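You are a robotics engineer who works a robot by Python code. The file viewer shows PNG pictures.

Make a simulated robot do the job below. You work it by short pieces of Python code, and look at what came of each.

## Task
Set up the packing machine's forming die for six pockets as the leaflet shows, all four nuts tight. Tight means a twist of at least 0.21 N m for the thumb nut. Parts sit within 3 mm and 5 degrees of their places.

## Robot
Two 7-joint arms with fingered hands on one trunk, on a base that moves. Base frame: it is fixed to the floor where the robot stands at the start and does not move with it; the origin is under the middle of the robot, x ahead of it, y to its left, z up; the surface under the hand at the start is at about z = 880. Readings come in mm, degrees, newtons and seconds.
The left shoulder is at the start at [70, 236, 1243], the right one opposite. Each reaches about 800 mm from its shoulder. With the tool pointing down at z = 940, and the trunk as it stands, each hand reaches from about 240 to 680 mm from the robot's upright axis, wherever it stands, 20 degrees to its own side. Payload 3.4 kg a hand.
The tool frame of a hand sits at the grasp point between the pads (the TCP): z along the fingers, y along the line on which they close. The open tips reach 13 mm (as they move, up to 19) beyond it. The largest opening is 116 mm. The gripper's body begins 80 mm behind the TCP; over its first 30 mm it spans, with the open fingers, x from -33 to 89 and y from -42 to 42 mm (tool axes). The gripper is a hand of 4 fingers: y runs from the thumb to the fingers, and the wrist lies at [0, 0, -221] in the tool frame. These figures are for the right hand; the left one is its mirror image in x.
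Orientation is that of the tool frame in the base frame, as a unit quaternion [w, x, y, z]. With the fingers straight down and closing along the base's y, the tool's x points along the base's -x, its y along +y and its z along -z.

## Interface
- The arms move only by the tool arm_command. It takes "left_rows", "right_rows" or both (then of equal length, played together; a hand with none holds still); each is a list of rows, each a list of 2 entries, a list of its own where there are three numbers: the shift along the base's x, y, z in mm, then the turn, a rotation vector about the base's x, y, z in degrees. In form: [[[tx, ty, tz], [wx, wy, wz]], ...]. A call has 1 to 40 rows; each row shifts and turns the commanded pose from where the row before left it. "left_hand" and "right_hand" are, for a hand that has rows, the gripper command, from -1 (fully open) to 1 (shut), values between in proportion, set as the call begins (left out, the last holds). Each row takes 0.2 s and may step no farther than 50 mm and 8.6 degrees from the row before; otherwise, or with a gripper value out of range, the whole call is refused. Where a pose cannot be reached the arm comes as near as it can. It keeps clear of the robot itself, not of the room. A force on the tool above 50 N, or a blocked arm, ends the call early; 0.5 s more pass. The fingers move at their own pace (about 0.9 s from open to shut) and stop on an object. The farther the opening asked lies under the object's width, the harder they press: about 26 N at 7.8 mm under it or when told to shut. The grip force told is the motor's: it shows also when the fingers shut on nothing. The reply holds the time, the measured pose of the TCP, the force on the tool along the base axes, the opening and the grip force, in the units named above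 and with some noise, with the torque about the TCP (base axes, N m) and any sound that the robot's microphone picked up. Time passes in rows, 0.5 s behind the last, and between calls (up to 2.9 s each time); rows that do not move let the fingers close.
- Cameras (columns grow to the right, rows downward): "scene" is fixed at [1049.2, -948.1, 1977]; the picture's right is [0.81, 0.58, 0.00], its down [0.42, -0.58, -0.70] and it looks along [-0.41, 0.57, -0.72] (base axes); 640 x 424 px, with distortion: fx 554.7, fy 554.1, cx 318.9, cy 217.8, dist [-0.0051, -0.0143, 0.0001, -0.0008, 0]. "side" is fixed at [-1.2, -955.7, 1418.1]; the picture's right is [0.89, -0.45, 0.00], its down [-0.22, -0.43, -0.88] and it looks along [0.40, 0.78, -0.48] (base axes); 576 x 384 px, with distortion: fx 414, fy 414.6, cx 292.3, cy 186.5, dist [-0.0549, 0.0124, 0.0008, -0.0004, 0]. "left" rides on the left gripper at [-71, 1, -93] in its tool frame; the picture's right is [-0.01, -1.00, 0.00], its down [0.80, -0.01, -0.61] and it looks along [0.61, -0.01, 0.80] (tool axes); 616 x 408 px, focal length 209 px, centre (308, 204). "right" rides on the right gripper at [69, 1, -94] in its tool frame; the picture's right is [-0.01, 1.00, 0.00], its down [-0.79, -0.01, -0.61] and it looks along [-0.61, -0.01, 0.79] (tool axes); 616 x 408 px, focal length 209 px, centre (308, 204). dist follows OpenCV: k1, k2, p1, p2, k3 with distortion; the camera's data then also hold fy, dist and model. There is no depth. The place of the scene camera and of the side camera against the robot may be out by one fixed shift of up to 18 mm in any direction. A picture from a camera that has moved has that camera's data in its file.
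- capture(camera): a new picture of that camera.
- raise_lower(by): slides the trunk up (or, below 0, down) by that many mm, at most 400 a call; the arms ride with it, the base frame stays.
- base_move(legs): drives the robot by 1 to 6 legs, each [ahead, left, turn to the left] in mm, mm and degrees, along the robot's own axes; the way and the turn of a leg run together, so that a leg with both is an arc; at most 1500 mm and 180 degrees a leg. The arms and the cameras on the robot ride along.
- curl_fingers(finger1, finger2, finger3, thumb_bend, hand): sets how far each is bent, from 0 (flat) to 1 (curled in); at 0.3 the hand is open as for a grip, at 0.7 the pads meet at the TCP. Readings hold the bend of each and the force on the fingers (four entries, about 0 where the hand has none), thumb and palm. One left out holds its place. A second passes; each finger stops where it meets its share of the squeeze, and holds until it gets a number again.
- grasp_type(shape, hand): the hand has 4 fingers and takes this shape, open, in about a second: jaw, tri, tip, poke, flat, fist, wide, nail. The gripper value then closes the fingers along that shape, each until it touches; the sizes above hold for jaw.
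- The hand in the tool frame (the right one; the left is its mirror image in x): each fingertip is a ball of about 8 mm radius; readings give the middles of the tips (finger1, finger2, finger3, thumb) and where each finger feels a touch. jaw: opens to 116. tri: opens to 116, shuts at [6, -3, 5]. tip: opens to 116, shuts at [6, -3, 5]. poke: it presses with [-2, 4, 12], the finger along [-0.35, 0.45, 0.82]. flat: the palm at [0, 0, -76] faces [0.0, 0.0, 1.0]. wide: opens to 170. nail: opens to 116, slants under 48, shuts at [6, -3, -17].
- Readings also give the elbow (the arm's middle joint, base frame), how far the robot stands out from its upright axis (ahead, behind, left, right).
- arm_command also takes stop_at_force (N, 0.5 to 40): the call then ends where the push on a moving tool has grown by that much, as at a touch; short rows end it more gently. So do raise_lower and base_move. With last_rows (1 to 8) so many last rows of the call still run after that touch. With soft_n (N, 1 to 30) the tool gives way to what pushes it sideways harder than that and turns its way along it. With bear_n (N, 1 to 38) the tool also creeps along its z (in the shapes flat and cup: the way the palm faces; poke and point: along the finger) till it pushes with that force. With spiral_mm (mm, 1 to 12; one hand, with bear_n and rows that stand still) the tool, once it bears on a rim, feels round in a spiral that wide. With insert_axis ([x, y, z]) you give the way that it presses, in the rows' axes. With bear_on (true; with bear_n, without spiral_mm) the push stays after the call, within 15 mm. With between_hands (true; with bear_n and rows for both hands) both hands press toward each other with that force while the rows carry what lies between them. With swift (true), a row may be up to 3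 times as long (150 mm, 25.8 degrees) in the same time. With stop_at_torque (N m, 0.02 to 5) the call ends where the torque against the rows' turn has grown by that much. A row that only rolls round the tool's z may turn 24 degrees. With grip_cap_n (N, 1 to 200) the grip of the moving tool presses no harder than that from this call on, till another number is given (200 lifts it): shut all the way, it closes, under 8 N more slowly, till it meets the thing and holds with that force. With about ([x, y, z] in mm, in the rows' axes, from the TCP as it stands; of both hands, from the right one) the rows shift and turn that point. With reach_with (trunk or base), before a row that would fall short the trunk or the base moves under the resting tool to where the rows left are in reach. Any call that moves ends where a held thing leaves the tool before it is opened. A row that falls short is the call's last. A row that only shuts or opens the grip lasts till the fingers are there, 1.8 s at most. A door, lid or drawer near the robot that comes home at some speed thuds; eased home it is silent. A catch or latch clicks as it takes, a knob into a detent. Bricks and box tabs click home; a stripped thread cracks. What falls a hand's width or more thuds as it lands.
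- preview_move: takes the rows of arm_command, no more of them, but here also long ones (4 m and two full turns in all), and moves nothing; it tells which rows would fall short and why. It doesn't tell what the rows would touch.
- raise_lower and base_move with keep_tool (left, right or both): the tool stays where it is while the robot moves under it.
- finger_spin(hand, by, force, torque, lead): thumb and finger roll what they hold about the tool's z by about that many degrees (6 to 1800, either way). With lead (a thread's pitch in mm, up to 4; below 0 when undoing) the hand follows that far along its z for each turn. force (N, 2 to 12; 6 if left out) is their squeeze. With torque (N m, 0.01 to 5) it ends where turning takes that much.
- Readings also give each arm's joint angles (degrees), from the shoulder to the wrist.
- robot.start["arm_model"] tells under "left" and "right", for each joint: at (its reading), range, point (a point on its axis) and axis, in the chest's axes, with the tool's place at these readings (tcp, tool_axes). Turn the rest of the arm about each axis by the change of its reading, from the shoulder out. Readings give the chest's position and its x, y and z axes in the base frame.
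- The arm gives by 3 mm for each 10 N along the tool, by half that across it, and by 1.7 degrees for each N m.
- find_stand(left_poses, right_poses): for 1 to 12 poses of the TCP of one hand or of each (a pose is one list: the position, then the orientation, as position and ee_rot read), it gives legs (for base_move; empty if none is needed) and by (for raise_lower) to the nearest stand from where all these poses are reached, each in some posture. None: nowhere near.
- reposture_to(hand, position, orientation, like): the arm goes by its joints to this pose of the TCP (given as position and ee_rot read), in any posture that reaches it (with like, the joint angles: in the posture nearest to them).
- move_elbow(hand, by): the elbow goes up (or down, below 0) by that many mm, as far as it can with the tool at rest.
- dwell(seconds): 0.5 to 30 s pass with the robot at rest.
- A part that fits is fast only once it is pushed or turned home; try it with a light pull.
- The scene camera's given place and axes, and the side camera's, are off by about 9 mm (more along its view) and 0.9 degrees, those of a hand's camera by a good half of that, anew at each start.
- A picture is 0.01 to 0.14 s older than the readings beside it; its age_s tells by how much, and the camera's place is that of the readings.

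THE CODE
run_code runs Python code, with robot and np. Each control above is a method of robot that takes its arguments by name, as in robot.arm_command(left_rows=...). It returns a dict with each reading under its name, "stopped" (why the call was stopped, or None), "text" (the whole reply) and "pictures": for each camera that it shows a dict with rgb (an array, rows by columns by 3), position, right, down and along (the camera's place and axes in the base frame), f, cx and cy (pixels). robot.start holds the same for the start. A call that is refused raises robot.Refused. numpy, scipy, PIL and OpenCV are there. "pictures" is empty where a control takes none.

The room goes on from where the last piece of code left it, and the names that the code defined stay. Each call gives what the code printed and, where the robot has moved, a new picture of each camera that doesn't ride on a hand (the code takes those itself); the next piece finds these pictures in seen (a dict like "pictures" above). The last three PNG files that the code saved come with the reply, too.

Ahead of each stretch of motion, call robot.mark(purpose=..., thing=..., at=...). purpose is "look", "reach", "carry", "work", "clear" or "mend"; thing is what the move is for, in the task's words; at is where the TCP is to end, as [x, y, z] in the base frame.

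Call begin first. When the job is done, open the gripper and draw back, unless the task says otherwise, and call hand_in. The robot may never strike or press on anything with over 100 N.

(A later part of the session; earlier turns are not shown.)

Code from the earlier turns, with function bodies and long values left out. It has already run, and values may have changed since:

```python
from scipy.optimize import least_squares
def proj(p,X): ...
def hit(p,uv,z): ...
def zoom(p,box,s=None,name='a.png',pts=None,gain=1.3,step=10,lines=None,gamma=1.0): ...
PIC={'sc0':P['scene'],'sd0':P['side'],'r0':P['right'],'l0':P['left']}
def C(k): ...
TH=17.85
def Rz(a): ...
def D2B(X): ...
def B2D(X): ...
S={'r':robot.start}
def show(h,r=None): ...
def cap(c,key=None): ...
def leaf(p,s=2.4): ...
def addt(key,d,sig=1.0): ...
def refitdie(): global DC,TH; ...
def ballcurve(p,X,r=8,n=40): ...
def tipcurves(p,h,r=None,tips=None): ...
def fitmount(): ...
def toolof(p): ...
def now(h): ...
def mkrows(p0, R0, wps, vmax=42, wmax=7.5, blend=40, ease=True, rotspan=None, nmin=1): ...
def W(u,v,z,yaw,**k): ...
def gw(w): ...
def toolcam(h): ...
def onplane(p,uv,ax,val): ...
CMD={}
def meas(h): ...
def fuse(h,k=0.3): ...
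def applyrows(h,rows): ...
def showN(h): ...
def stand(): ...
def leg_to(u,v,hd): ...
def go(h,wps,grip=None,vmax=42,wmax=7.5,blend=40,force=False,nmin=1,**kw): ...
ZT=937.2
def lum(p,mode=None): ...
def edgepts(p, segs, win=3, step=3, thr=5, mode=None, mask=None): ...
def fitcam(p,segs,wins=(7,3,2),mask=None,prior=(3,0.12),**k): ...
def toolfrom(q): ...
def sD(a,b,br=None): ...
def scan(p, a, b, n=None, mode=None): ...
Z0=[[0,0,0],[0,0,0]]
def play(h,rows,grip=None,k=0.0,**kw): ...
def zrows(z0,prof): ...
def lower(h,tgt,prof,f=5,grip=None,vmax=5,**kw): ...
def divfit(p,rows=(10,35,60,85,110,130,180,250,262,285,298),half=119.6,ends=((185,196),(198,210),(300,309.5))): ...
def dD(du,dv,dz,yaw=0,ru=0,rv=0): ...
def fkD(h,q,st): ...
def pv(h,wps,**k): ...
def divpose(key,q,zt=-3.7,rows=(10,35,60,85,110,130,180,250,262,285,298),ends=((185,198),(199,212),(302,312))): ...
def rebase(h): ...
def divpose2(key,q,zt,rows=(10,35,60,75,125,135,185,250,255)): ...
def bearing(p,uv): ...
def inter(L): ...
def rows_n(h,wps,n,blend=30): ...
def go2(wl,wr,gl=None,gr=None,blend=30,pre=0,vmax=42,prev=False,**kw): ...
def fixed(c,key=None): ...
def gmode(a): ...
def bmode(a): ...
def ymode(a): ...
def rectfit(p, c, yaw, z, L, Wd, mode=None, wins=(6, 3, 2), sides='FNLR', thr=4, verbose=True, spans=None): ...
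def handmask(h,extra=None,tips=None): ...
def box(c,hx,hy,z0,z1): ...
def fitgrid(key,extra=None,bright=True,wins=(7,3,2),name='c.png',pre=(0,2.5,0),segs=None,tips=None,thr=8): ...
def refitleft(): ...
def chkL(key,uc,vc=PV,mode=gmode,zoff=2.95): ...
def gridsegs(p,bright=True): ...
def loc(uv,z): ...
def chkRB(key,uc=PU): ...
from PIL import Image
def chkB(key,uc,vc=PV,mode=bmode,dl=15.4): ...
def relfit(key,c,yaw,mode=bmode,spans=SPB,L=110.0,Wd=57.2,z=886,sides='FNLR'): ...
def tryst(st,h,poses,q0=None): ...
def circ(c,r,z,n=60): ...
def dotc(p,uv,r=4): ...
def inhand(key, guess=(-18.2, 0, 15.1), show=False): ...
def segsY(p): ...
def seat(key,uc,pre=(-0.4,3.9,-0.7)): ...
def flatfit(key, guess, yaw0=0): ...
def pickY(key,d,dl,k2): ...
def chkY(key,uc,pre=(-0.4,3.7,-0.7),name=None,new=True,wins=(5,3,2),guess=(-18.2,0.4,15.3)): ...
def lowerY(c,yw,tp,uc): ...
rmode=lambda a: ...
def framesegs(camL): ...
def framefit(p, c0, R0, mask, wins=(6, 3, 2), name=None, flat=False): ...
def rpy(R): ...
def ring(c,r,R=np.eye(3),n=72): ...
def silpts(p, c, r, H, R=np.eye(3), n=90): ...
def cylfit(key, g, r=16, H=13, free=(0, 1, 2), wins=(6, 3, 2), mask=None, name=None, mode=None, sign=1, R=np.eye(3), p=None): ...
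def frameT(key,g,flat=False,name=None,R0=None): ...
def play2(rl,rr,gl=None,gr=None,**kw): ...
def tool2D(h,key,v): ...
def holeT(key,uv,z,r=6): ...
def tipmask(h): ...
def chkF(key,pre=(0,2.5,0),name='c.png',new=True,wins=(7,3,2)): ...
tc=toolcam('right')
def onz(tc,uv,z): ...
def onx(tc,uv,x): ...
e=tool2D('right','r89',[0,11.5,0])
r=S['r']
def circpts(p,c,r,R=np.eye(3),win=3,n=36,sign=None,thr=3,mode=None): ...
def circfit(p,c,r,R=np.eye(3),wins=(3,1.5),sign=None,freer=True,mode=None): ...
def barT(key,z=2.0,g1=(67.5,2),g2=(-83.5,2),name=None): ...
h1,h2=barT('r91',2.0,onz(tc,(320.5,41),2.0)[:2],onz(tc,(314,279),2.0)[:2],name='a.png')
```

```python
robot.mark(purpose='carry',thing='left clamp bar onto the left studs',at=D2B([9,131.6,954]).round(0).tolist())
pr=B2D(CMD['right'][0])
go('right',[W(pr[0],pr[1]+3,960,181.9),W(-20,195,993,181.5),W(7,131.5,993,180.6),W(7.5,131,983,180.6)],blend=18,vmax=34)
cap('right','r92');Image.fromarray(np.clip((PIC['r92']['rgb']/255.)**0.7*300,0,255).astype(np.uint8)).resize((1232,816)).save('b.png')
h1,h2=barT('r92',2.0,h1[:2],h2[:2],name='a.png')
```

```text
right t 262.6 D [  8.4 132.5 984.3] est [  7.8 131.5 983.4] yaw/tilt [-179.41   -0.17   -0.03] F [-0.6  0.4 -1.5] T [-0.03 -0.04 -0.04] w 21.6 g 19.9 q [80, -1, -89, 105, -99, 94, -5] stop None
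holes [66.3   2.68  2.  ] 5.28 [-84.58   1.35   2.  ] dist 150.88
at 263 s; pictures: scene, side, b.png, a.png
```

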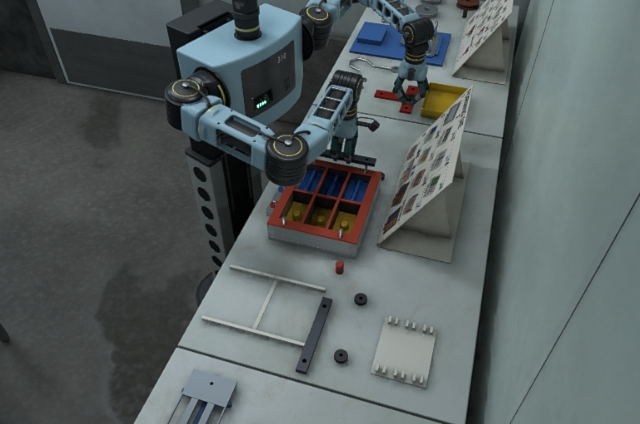

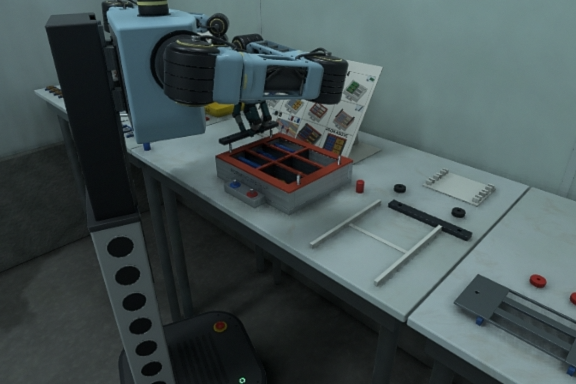

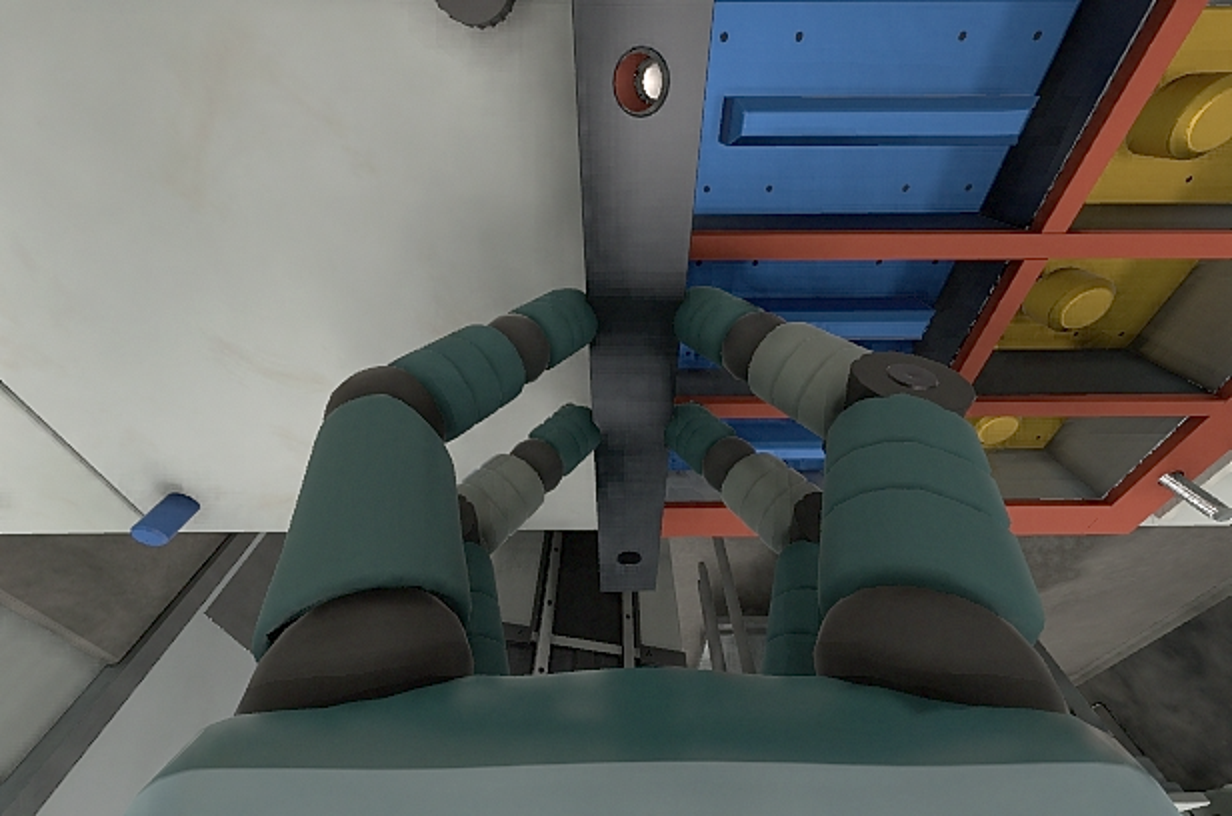

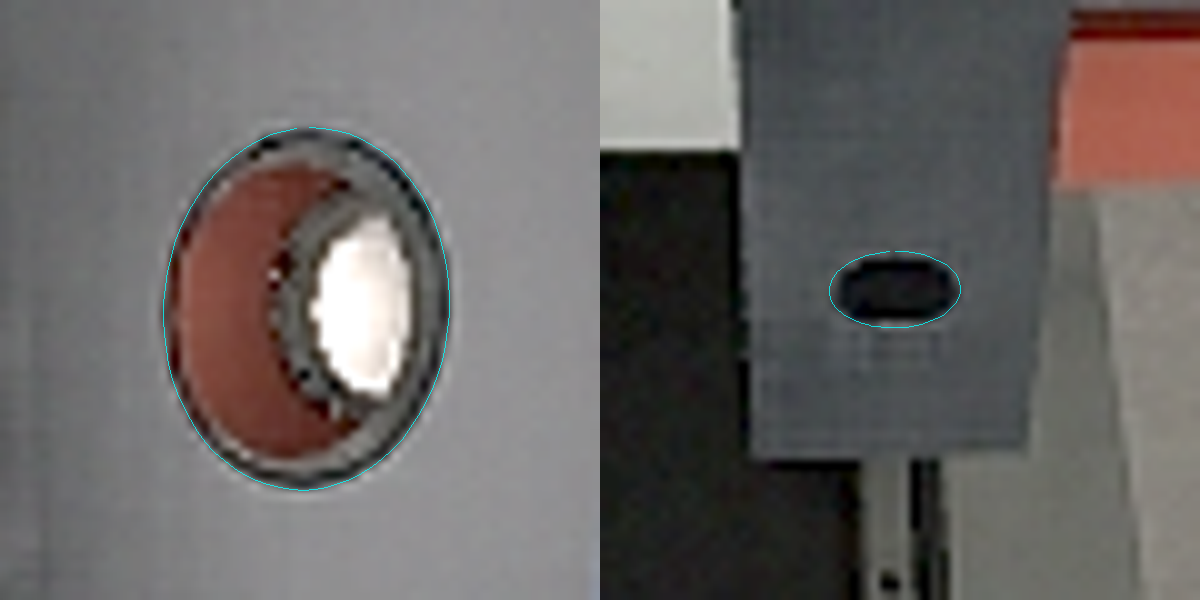

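```python
def chkBar(key,vs,h1,h2,pre=(0,0,0),name='c.png'):
    tc=toolcam('right');tc['rgb']=PIC[key]['rgb'];tp,tR=toolof(PIC[key]);tp=tp+Rz(TH)@np.array(pre,float)
    m=handmask('right',box((-9,1.9),104,12.5,2,13))
    c,R=framefit(tc,tR.T@(D2B([0,0,ZT+4])-tp),tR.T@Rz(TH),m,wins=(8,4,2),name=name,flat=True)
    s1,s2=c+R@np.array([75.5,vs*129.7,22.4]),c+R@np.array([-75.5,vs*129.7,22.4])
    e1,e2=R.T@(s1-h1),R.T@(s2-h2)
    print('by frame: far',e1.round(2),'near',e2.round(2),'yaw',np.degrees((e1[1]-e2[1])/151).round(2),'tool',(R.T@(-c)+[0,0,ZT+4]).round(1),'reading',B2D(toolof(PIC[key])[0]).round(1))
    zoom(tc,(295,15,345,65),18,'a.png',step=0,gamma=0.7,lines=[proj(tc,ring(h1,5)),proj(tc,ring(h1+[0,0,11],5)),proj(tc,ring(s1,3)),proj(tc,ring(s1+[0,0,1],4))])
    return e1,e2
e1,e2=chkBar('r92',1,h1,h2)
```

```text
n 283 rms 0.27
by frame: far [  0.46  -5.52 -19.18] near [  0.34  -5.14 -19.47] yaw -0.15 tool [  8.7 137.2 984.9] reading [  8.4 132.5 984.3]
at 263 s; pictures: c.png, a.png
```

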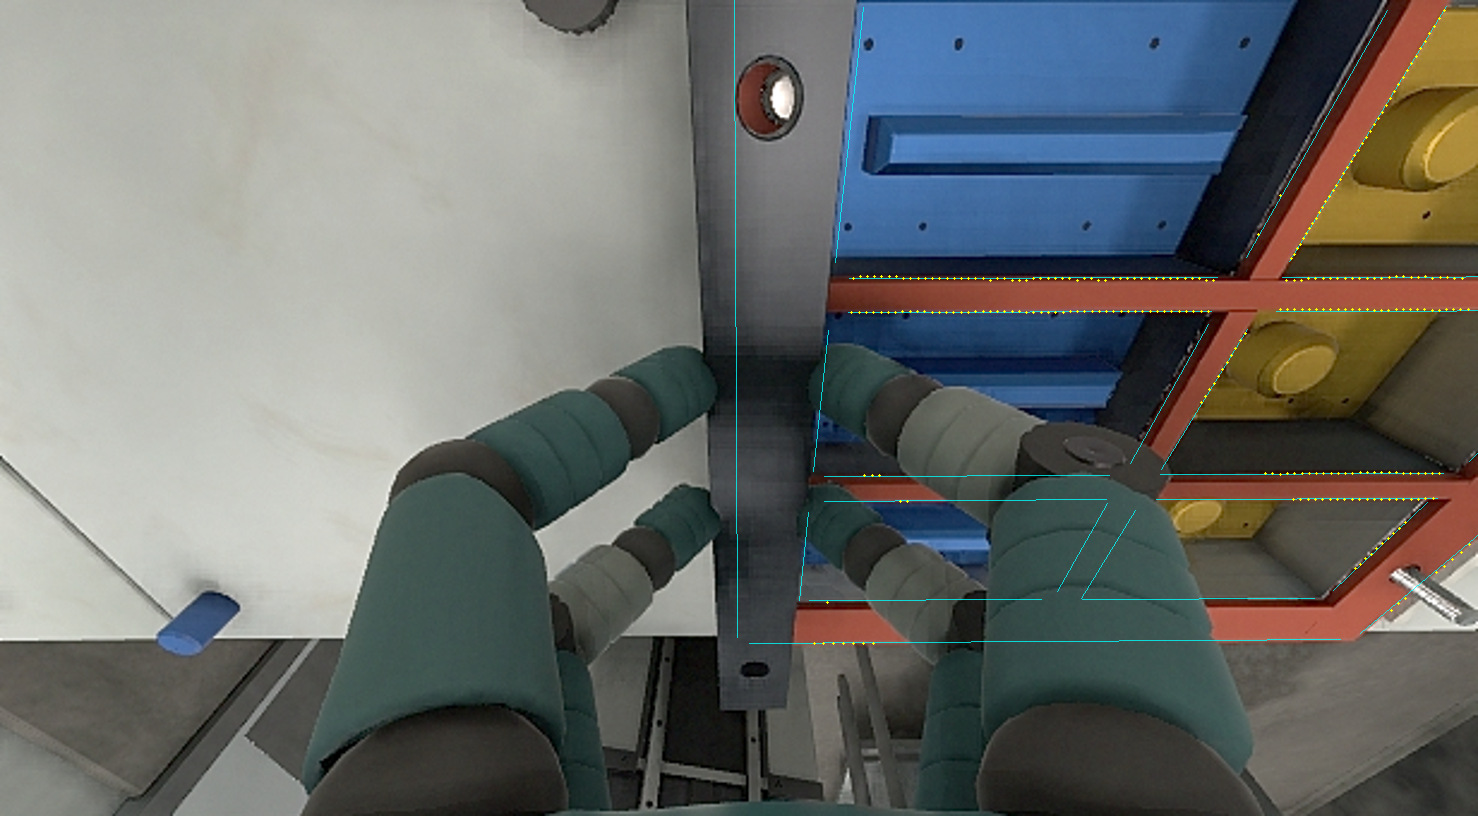

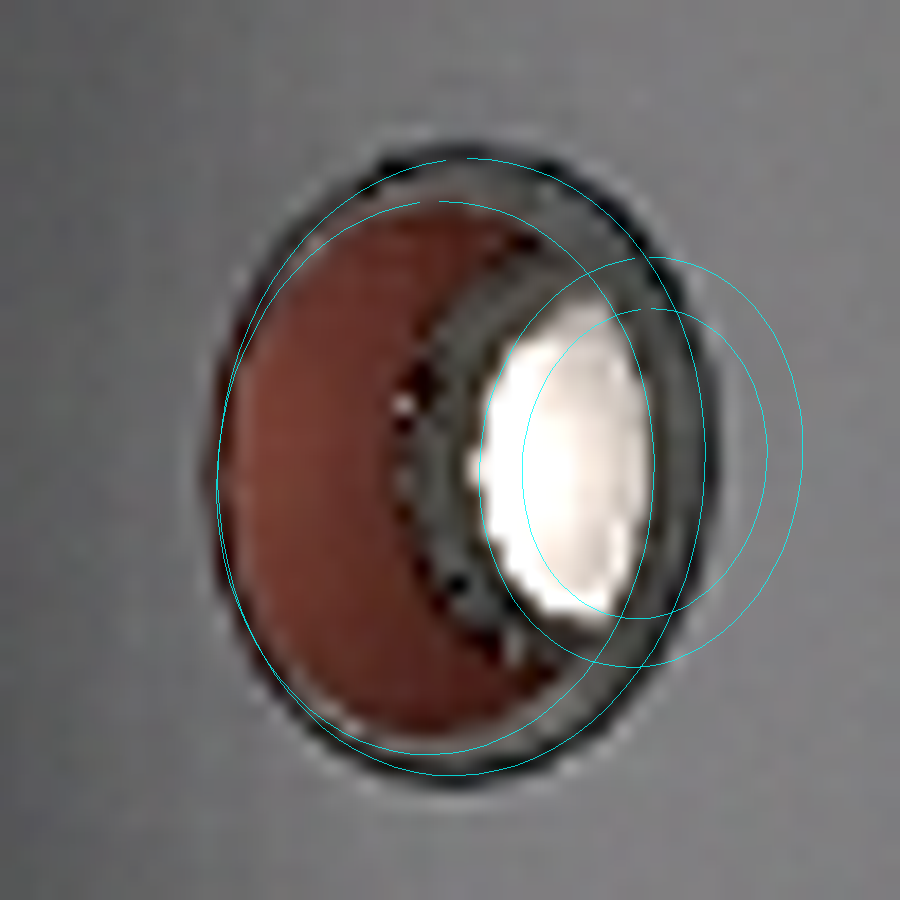

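```python
play('right',[dD(0.4,-4.2,-2,-0.1),dD(0,0,-2.5)])
cap('right','r93');h1,h2=barT('r93',2.0,h1[:2],h2[:2])
e1,e2=chkBar('r93',1,h1,h2,pre=(0,3.5,0.3))
```

```text
right t 263.5 D [  9.4 126.1 979.1] est [  8.2 127.3 978.9] yaw/tilt [-179.31   -0.14   -0.11] F [-0.1 -0.3 -1.8] T [ 0.   -0.05 -0.03] w 21.6 g 19.4 q [80, 0, -89, 106, -99, 94, -6] stop None
holes [66.3   2.68  2.  ] 5.27 [-84.56   1.4    2.  ] dist 150.87
n 293 rms 0.27
by frame: far [  0.91  -0.08 -14.2 ] near [  0.78   0.59 -14.34] yaw -0.25 tool [  8.3 131.6 979.9] reading [  9.4 126.1 979.1]
at 263 s; pictures: scene, side, c.png, a.png
```

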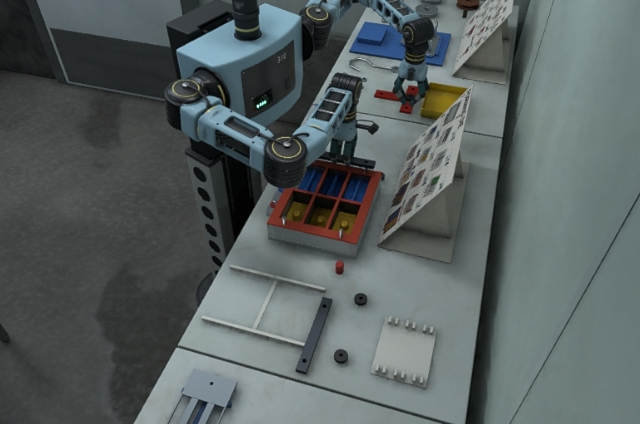

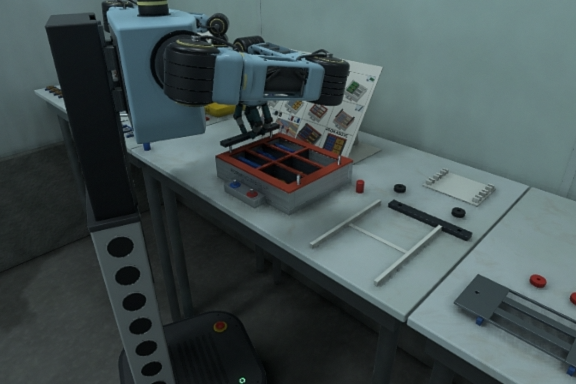

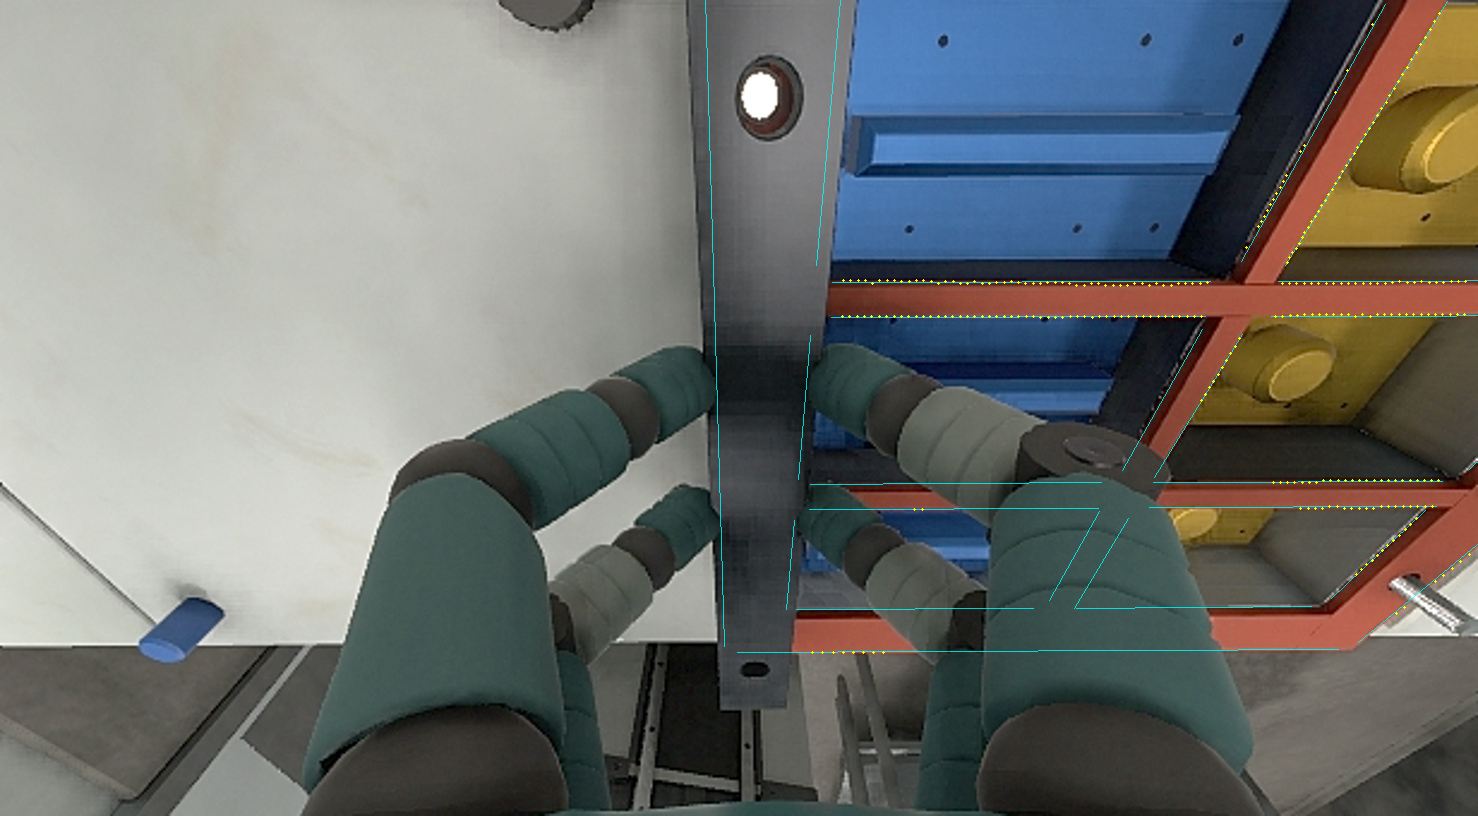

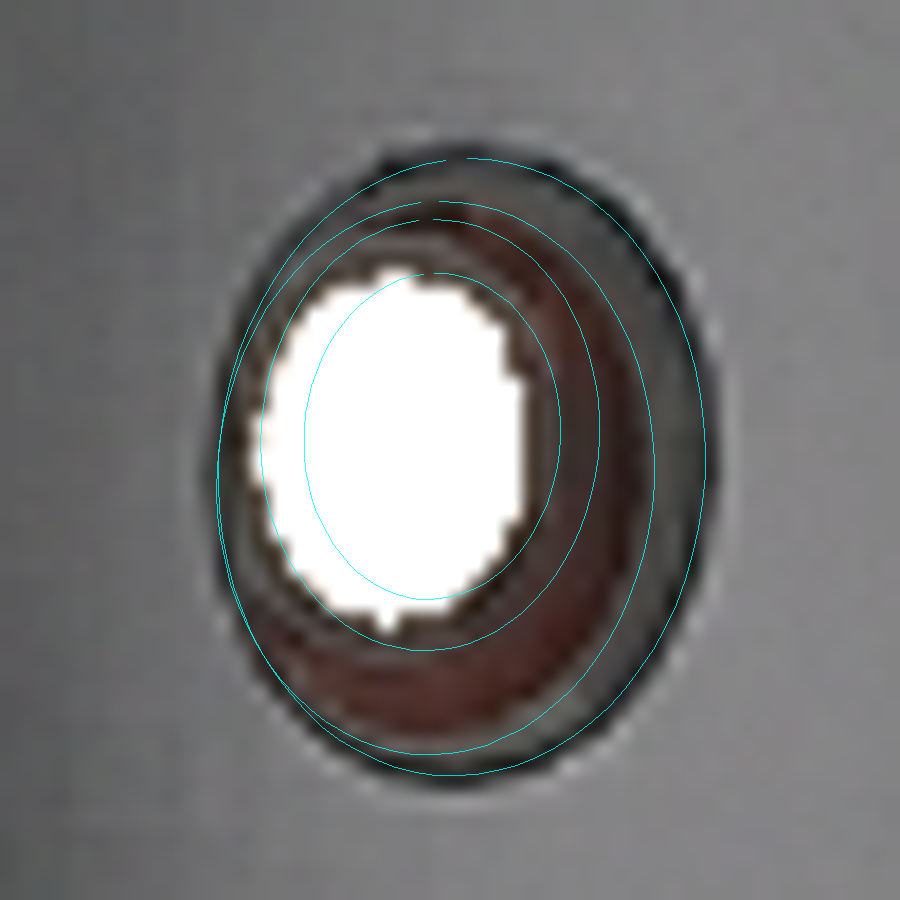

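```python
play('right',[dD(0.6,1.2,-1.0,-0.22)]+zrows(978.9,[(973,1.0),(957,3.3),(953.4,1.2)]),stop_at_force=3.5)
cap('right','r94');h1,h2=barT('r94',2.0,h1[:2],h2[:2])
e1,e2=chkBar('r94',1,h1,h2,pre=(0,4.5,0.5))
```

```text
right t 267.2 D [  9.5 127.7 955.1] est [  9.8 130.3 955.1] yaw/tilt [-179.85    0.13   -0.05] F [ 0.1  0.5 -0.3] T [0.02 0.03 0.  ] w 21.9 g 20.1 q [78, 0, -92, 106, -102, 91, -5] stop stopped in row 16 (right hand): the force on the tool changed by as much as was asked; the commanded pose now lies on the row's line, as far along as the tool got
    stopped in row 16 (right hand) the force on the tool changed by as much as was asked; the commanded pose now lies on the row's line, as far along as the tool got
holes [66.35  2.53  2.  ] 5.28 [-77.26   1.15   2.  ] dist 143.61
n 223 rms 0.2
by frame: far [ 0.76  0.73 10.82] near [-6.63  0.02 11.16] yaw 0.27 tool [  8.4 131.2 954.6] reading [  9.5 127.7 955.1]
at 267 s; pictures: scene, side, c.png, a.png
```

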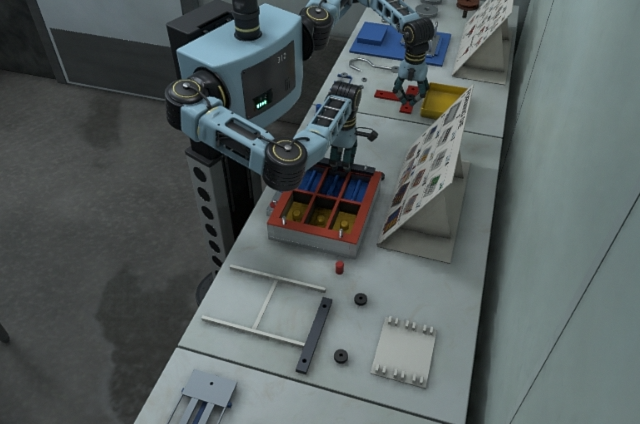

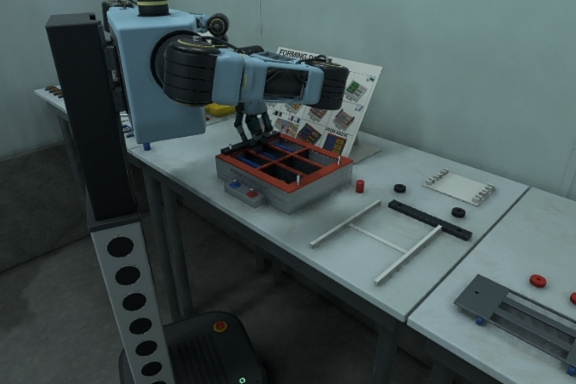

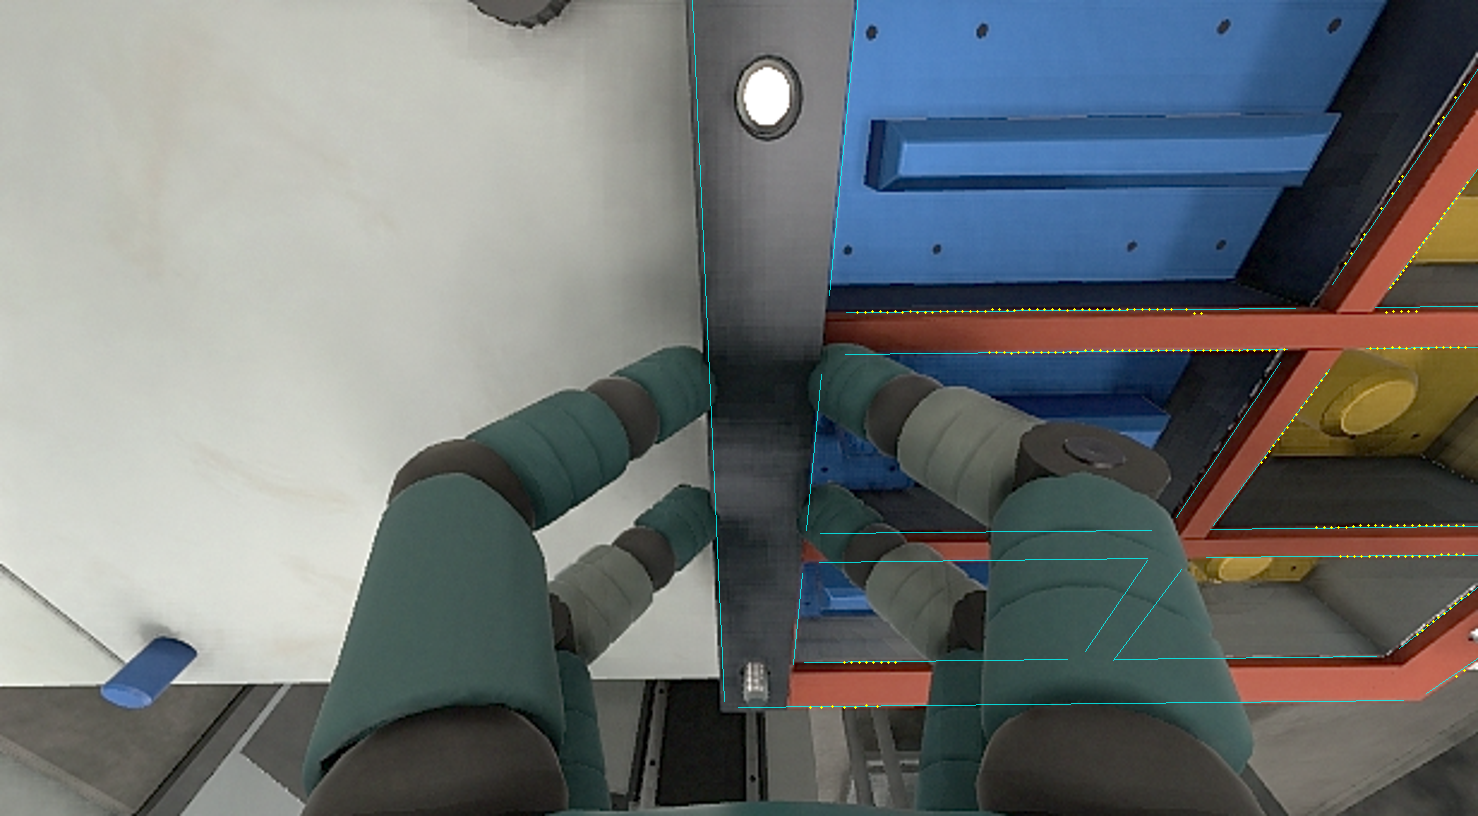

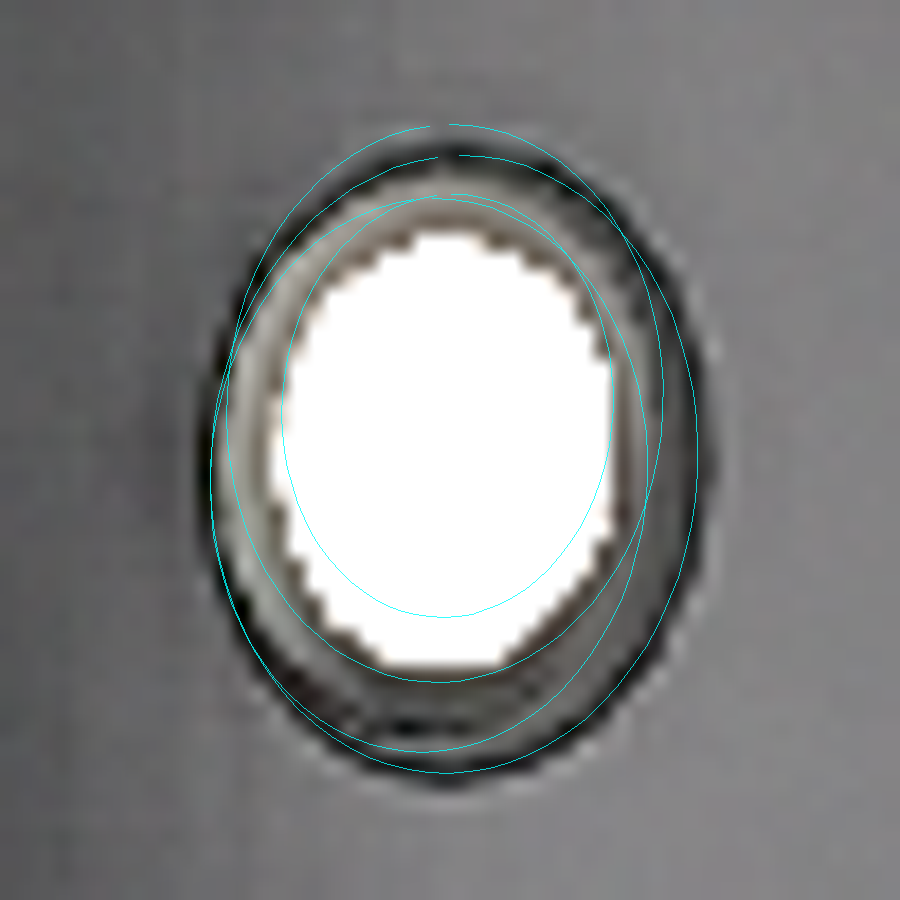

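```python
robot.mark(purpose='clear',thing='left clamp bar',at=D2B([9,130,975]).round(0).tolist())
play('right',[Z0,Z0,dD(0,0,8),dD(0,0,14)],grip=gw(38))
robot.mark(purpose='reach',thing='right clamp bar',at=D2B([88,-388,892]).round(0).tolist())
go('right',[W(12,110,995,178),W(60,-200,995,125),W(88,-388,965,90),W(88,-388,922,90)],blend=25,wmax=8)
cap('right','r95');Image.fromarray(np.clip((PIC['r95']['rgb']/255.)**0.7*300,0,255).astype(np.uint8)).resize((1232,816)).save('b.png')
p=fixed('scene','s95');zoom(p,(255,120,400,265),name='a.png',step=0,gamma=0.8)
```

```text
right t 269.3 D [  9.8 128.6 977.2] est [  9.8 130.3 977.1] yaw/tilt [-179.88    0.18   -0.09] F [0.5 0.4 0.2] T [ 0.    0.01 -0.03] w 37.5 g 0.1 q [80, 0, -90, 106, -100, 93, -5] stop None
right t 273.6 D [  86.8 -390.9  922.9] est [  87.6 -388.9  922.3] yaw/tilt [90.23 -0.04  0.17] F [-0.5  0.3 -0.2] T [ 0.02 -0.04  0.  ] w 37.5 g 0.0 q [73, 54, -81, 73, -98, 82, -1] stop None
at 274 s; pictures: scene, side, b.png, a.png
```

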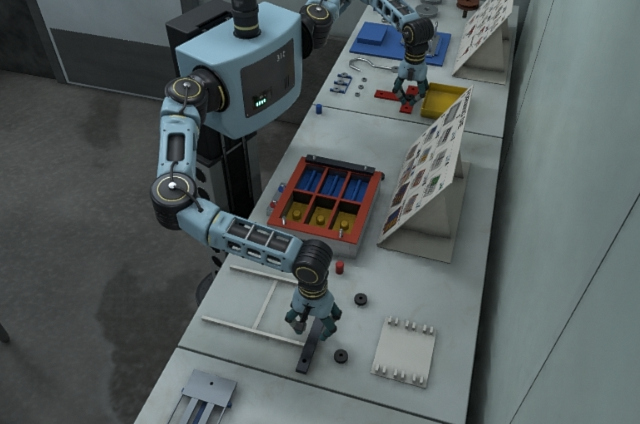

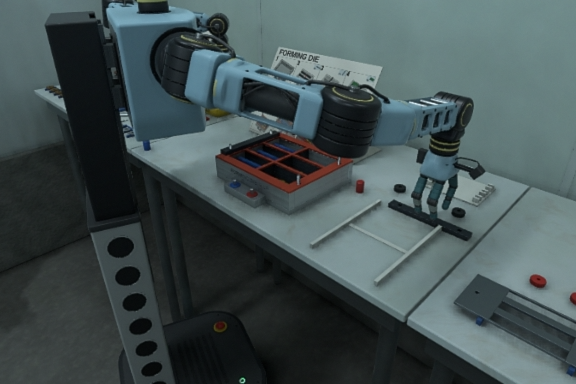

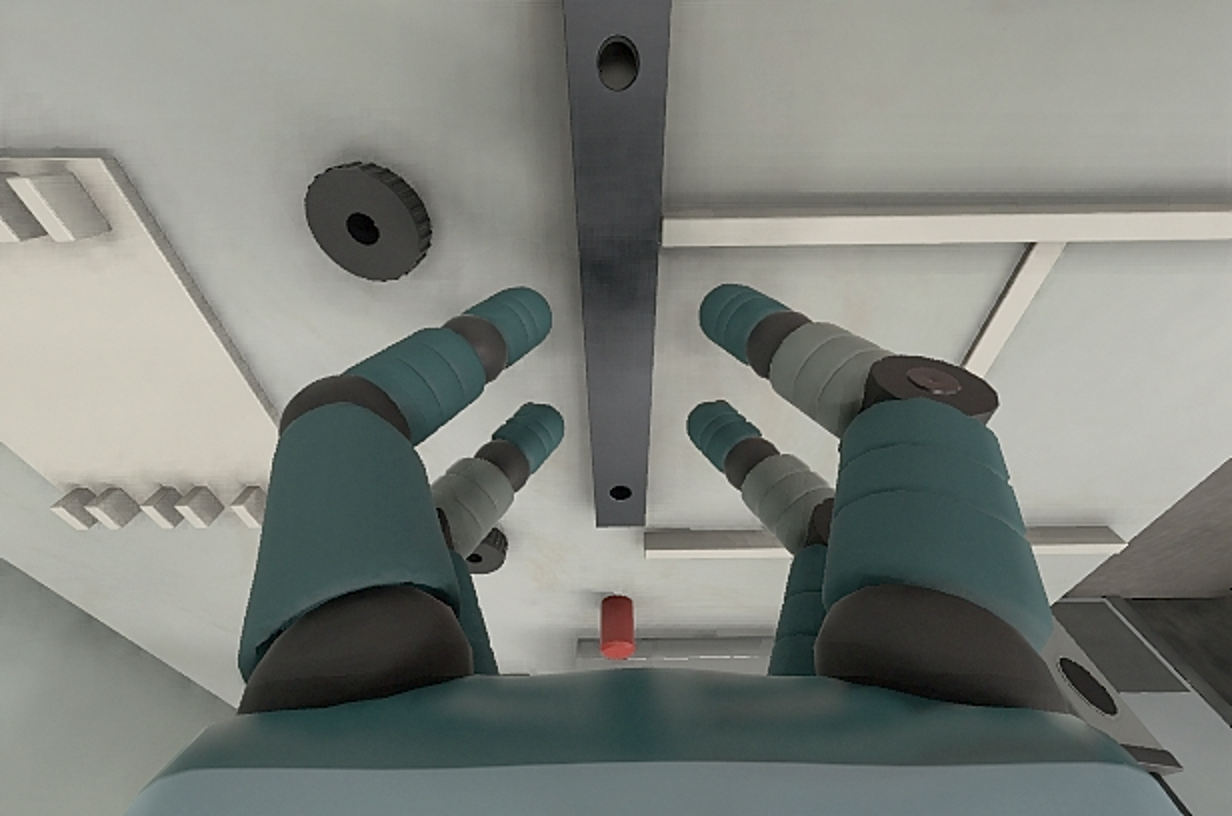

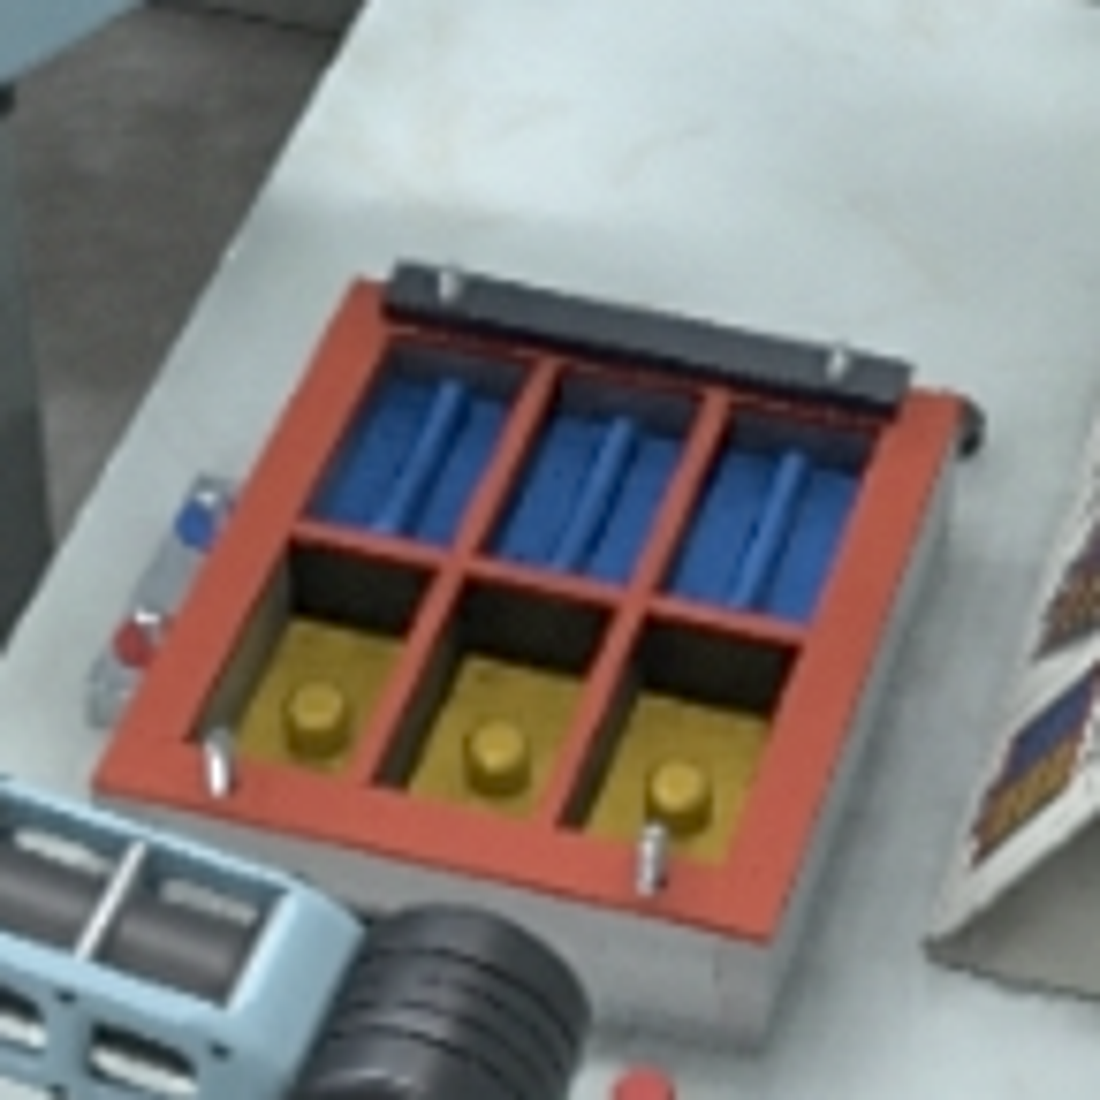

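```python
tc=toolcam('right');tc['rgb']=PIC['r95']['rgb'];zt=32.9
h1,h2=barT('r95',zt,onz(tc,(309,31.5),zt)[:2],onz(tc,(310,246),zt)[:2])
print('rail',[onz(tc,u,zt-1).round(1) for u in[(332,123),(360,122.5),(332,109)]])
p=C('r95');print('n2',B2D(hit(p,dotc(p,np.array([181.5,114.]),9),892.4)).round(1),'n1',B2D(hit(p,dotc(p,np.array([237.5,279.]),3),892.4)).round(1))
```

```text
holes [70.34 -1.27 32.9 ] 5.19 [-80.7  -1.4  32.9] dist 151.05
rail [array([28.5, 11.9, 31.9]), array([28.5, 28.5, 31.9]), array([36.2, 11.5, 31.9])]
n2 [ 161.2 -425.4  892.4] n1 [ 163.7 -263.3  892.4]
at 274 s; pictures: none, as the robot has not moved
```

```python
e=tool2D('right','r95',[-1.0,-1.3,0]);print(e)
play('right',[dD(e[0],e[1],-4)]+zrows(918.9,[(896,4.8),(892.2,1.3)]),stop_at_force=2.5)
cap('right','r96');h1,h2=barT('r96',2.2,(71.3,0),(-79.7,0))
if abs(h1[1])<4 and abs(h2[1])<4 and abs(np.linalg.norm(h1-h2)-151)<2:
    play('right',[Z0,Z0],grip=gw(10),grip_cap_n=20)
    r=S['r'];print(r['right_fingertips'],r['right_finger forces'])
    cap('right','r97');h1,h2=barT('r97',2.2,h1[:2],h2[:2])
Image.fromarray(np.clip((PIC['r97' if 'r97' in PIC else 'r96']['rgb']/255.)**0.7*300,0,255).astype(np.uint8)).resize((1232,816)).save('b.png')
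```

```text
[1.29599951 1.00517705 0.00208943]
right t 276.2 D [  86.5 -388.8  892.7] est [  86.8 -386.2  892.7] yaw/tilt [90.13 -0.25  0.17] F [-0.7  0.1  2. ] T [-0.01 -0.04  0.03] w 38.0 g 0.0 q [70, 52, -82, 70, -99, 79, -2] stop stopped in row 9 (right hand): the force on the tool changed by as much as was asked; the commanded pose now lies on the row's line, as far along as the tool got
    stopped in row 9 (right hand) the force on the tool changed by as much as was asked; the commanded pose now lies on the row's line, as far along as the tool got
holes [71.08 -0.83  2.2 ] 5.17 [-79.31  -0.38   2.2 ] dist 150.39
right t 277.2 D [  88.  -389.   891.7] est [  86.8 -386.2  892.7] yaw/tilt [90.21 -0.18  0.29] F [ 0.5 -0.3  1.5] T [0.07 0.03 0.06] w 22.4 g 20.3 q [70, 52, -82, 70, -99, 79, -2] stop None
[[18.6, 17.1, 4.1], [-19.1, 17.2, 4.3], [-19.4, -17.1, 3.3], [18.8, -17.3, 3.1]] [16.7, 19.0, 18.0, 0.0, 17.6, 0.0]
holes [71.44 -0.07  2.2 ] 5.24 [-79.81  -0.04   2.2 ] dist 151.25
at 277 s; pictures: scene, side, b.png
```

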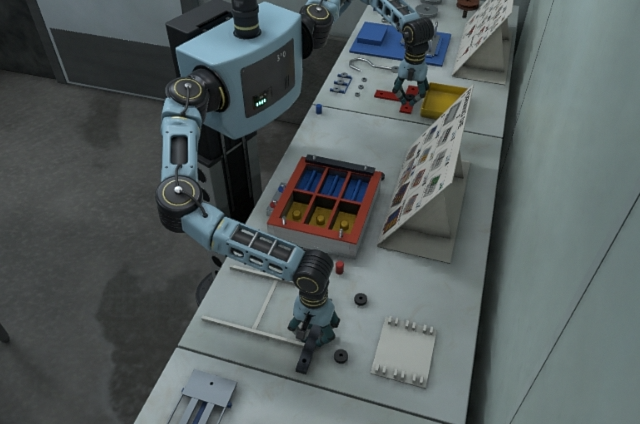

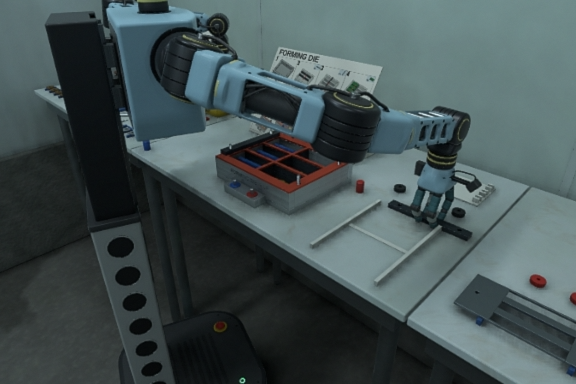

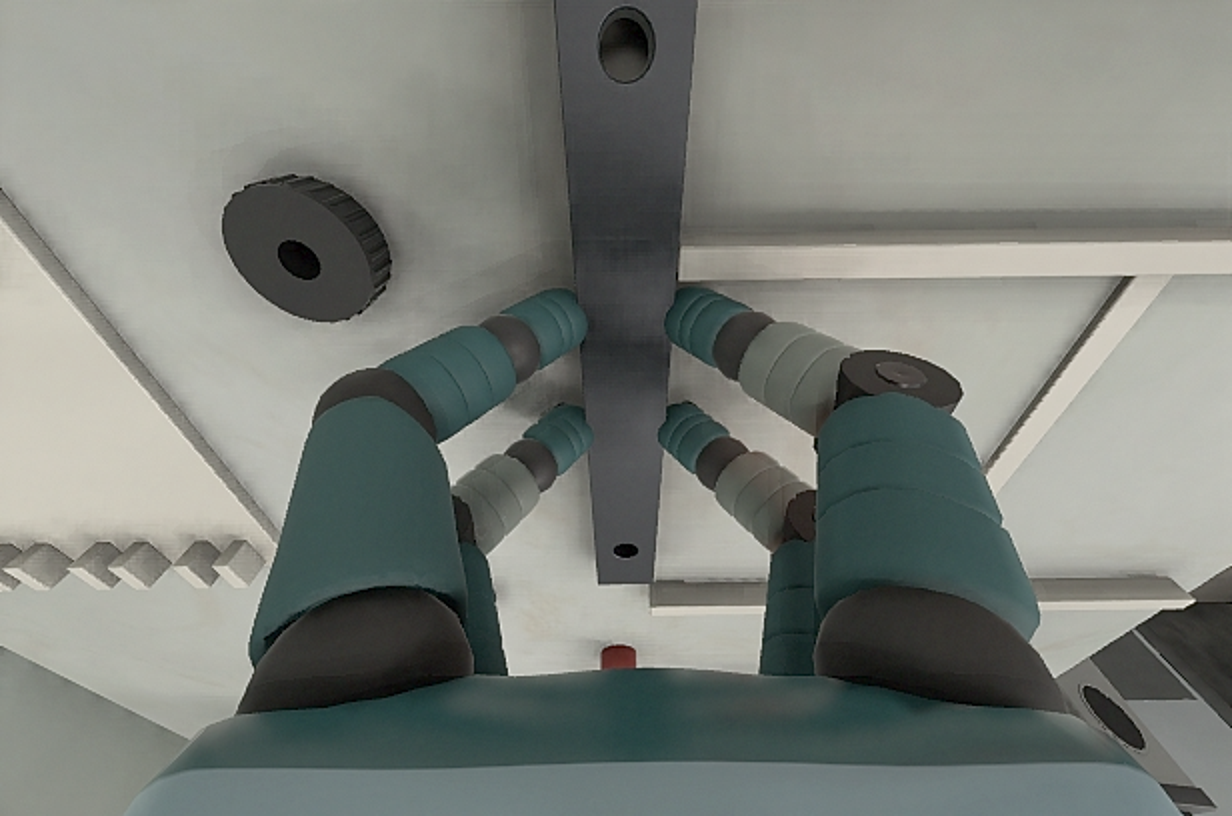

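```python
robot.mark(purpose='carry',thing='right clamp bar onto the right studs',at=D2B([4,-130,954]).round(0).tolist())
rebase('right');pr=B2D(CMD['right'][0])
go('right',[W(pr[0]+2,pr[1],935,90.2),W(70,-320,993,115),W(3.5,-135,994,180),W(3.5,-133,983,180)],blend=18,vmax=34,wmax=7)
cap('right','r98');h1,h2=barT('r98',2.1,h1[:2],h2[:2])
def chkBar(key,vs,h1,h2,pre=(0,0,0),name='c.png'):
    tc=toolcam('right');tc['rgb']=PIC[key]['rgb'];tp,tR=toolof(PIC[key]);tp=tp+Rz(TH)@np.array(pre,float)
    m=handmask('right',box(((h1+h2)/2)[:2],104,12.5,2,13))
    c,R=framefit(tc,tR.T@(D2B([0,0,ZT+4])-tp),tR.T@Rz(TH),m,wins=(8,4,2),name=name,flat=True)
    s1,s2=c+R@np.array([75.5,vs*129.7,22.4]),c+R@np.array([-75.5,vs*129.7,22.4])
    e1,e2=R.T@(s1-h1),R.T@(s2-h2)
    print('by frame: far',e1.round(2),'near',e2.round(2),'yaw',np.degrees((e1[1]-e2[1])/151).round(2),'tool',(R.T@(-c)+[0,0,ZT+4]).round(1),'reading',B2D(toolof(PIC[key])[0]).round(1))
    uv=proj(tc,h1);x0,y0=int(uv[0])-25,max(int(uv[1])-25,0)
    zoom(tc,(x0,y0,x0+50,y0+50),18,'a.png',step=0,gamma=0.7,lines=[proj(tc,ring(h1,5)),proj(tc,ring(h1+[0,0,11],5)),proj(tc,ring(s1,3)),proj(tc,ring(s1+[0,0,1],4))])
    return e1,e2
e1,e2=chkBar('r98',-1,h1,h2,pre=(-1,3,0.5))
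```

```text
right t 281.3 D [   4.9 -132.5  983.2] est [   3.9 -132.8  983.1] yaw/tilt [-179.7     0.24    0.65] F [-0.3 -0.2 -1.6] T [-0.02  0.03 -0.01] w 22.4 g 20.2 q [78, 53, -83, 126, -98, 91, -38] stop None
holes [71.44  0.04  2.1 ] 5.3 [-79.11  -0.25   2.1 ] dist 150.55
n 325 rms 0.35
by frame: far [  0.12   0.76 -18.98] near [ -0.34   1.23 -18.32] yaw -0.18 tool [   3.9 -130.8  984.4] reading [   4.9 -132.5  983.2]
at 281 s; pictures: scene, side, c.png, a.png
```

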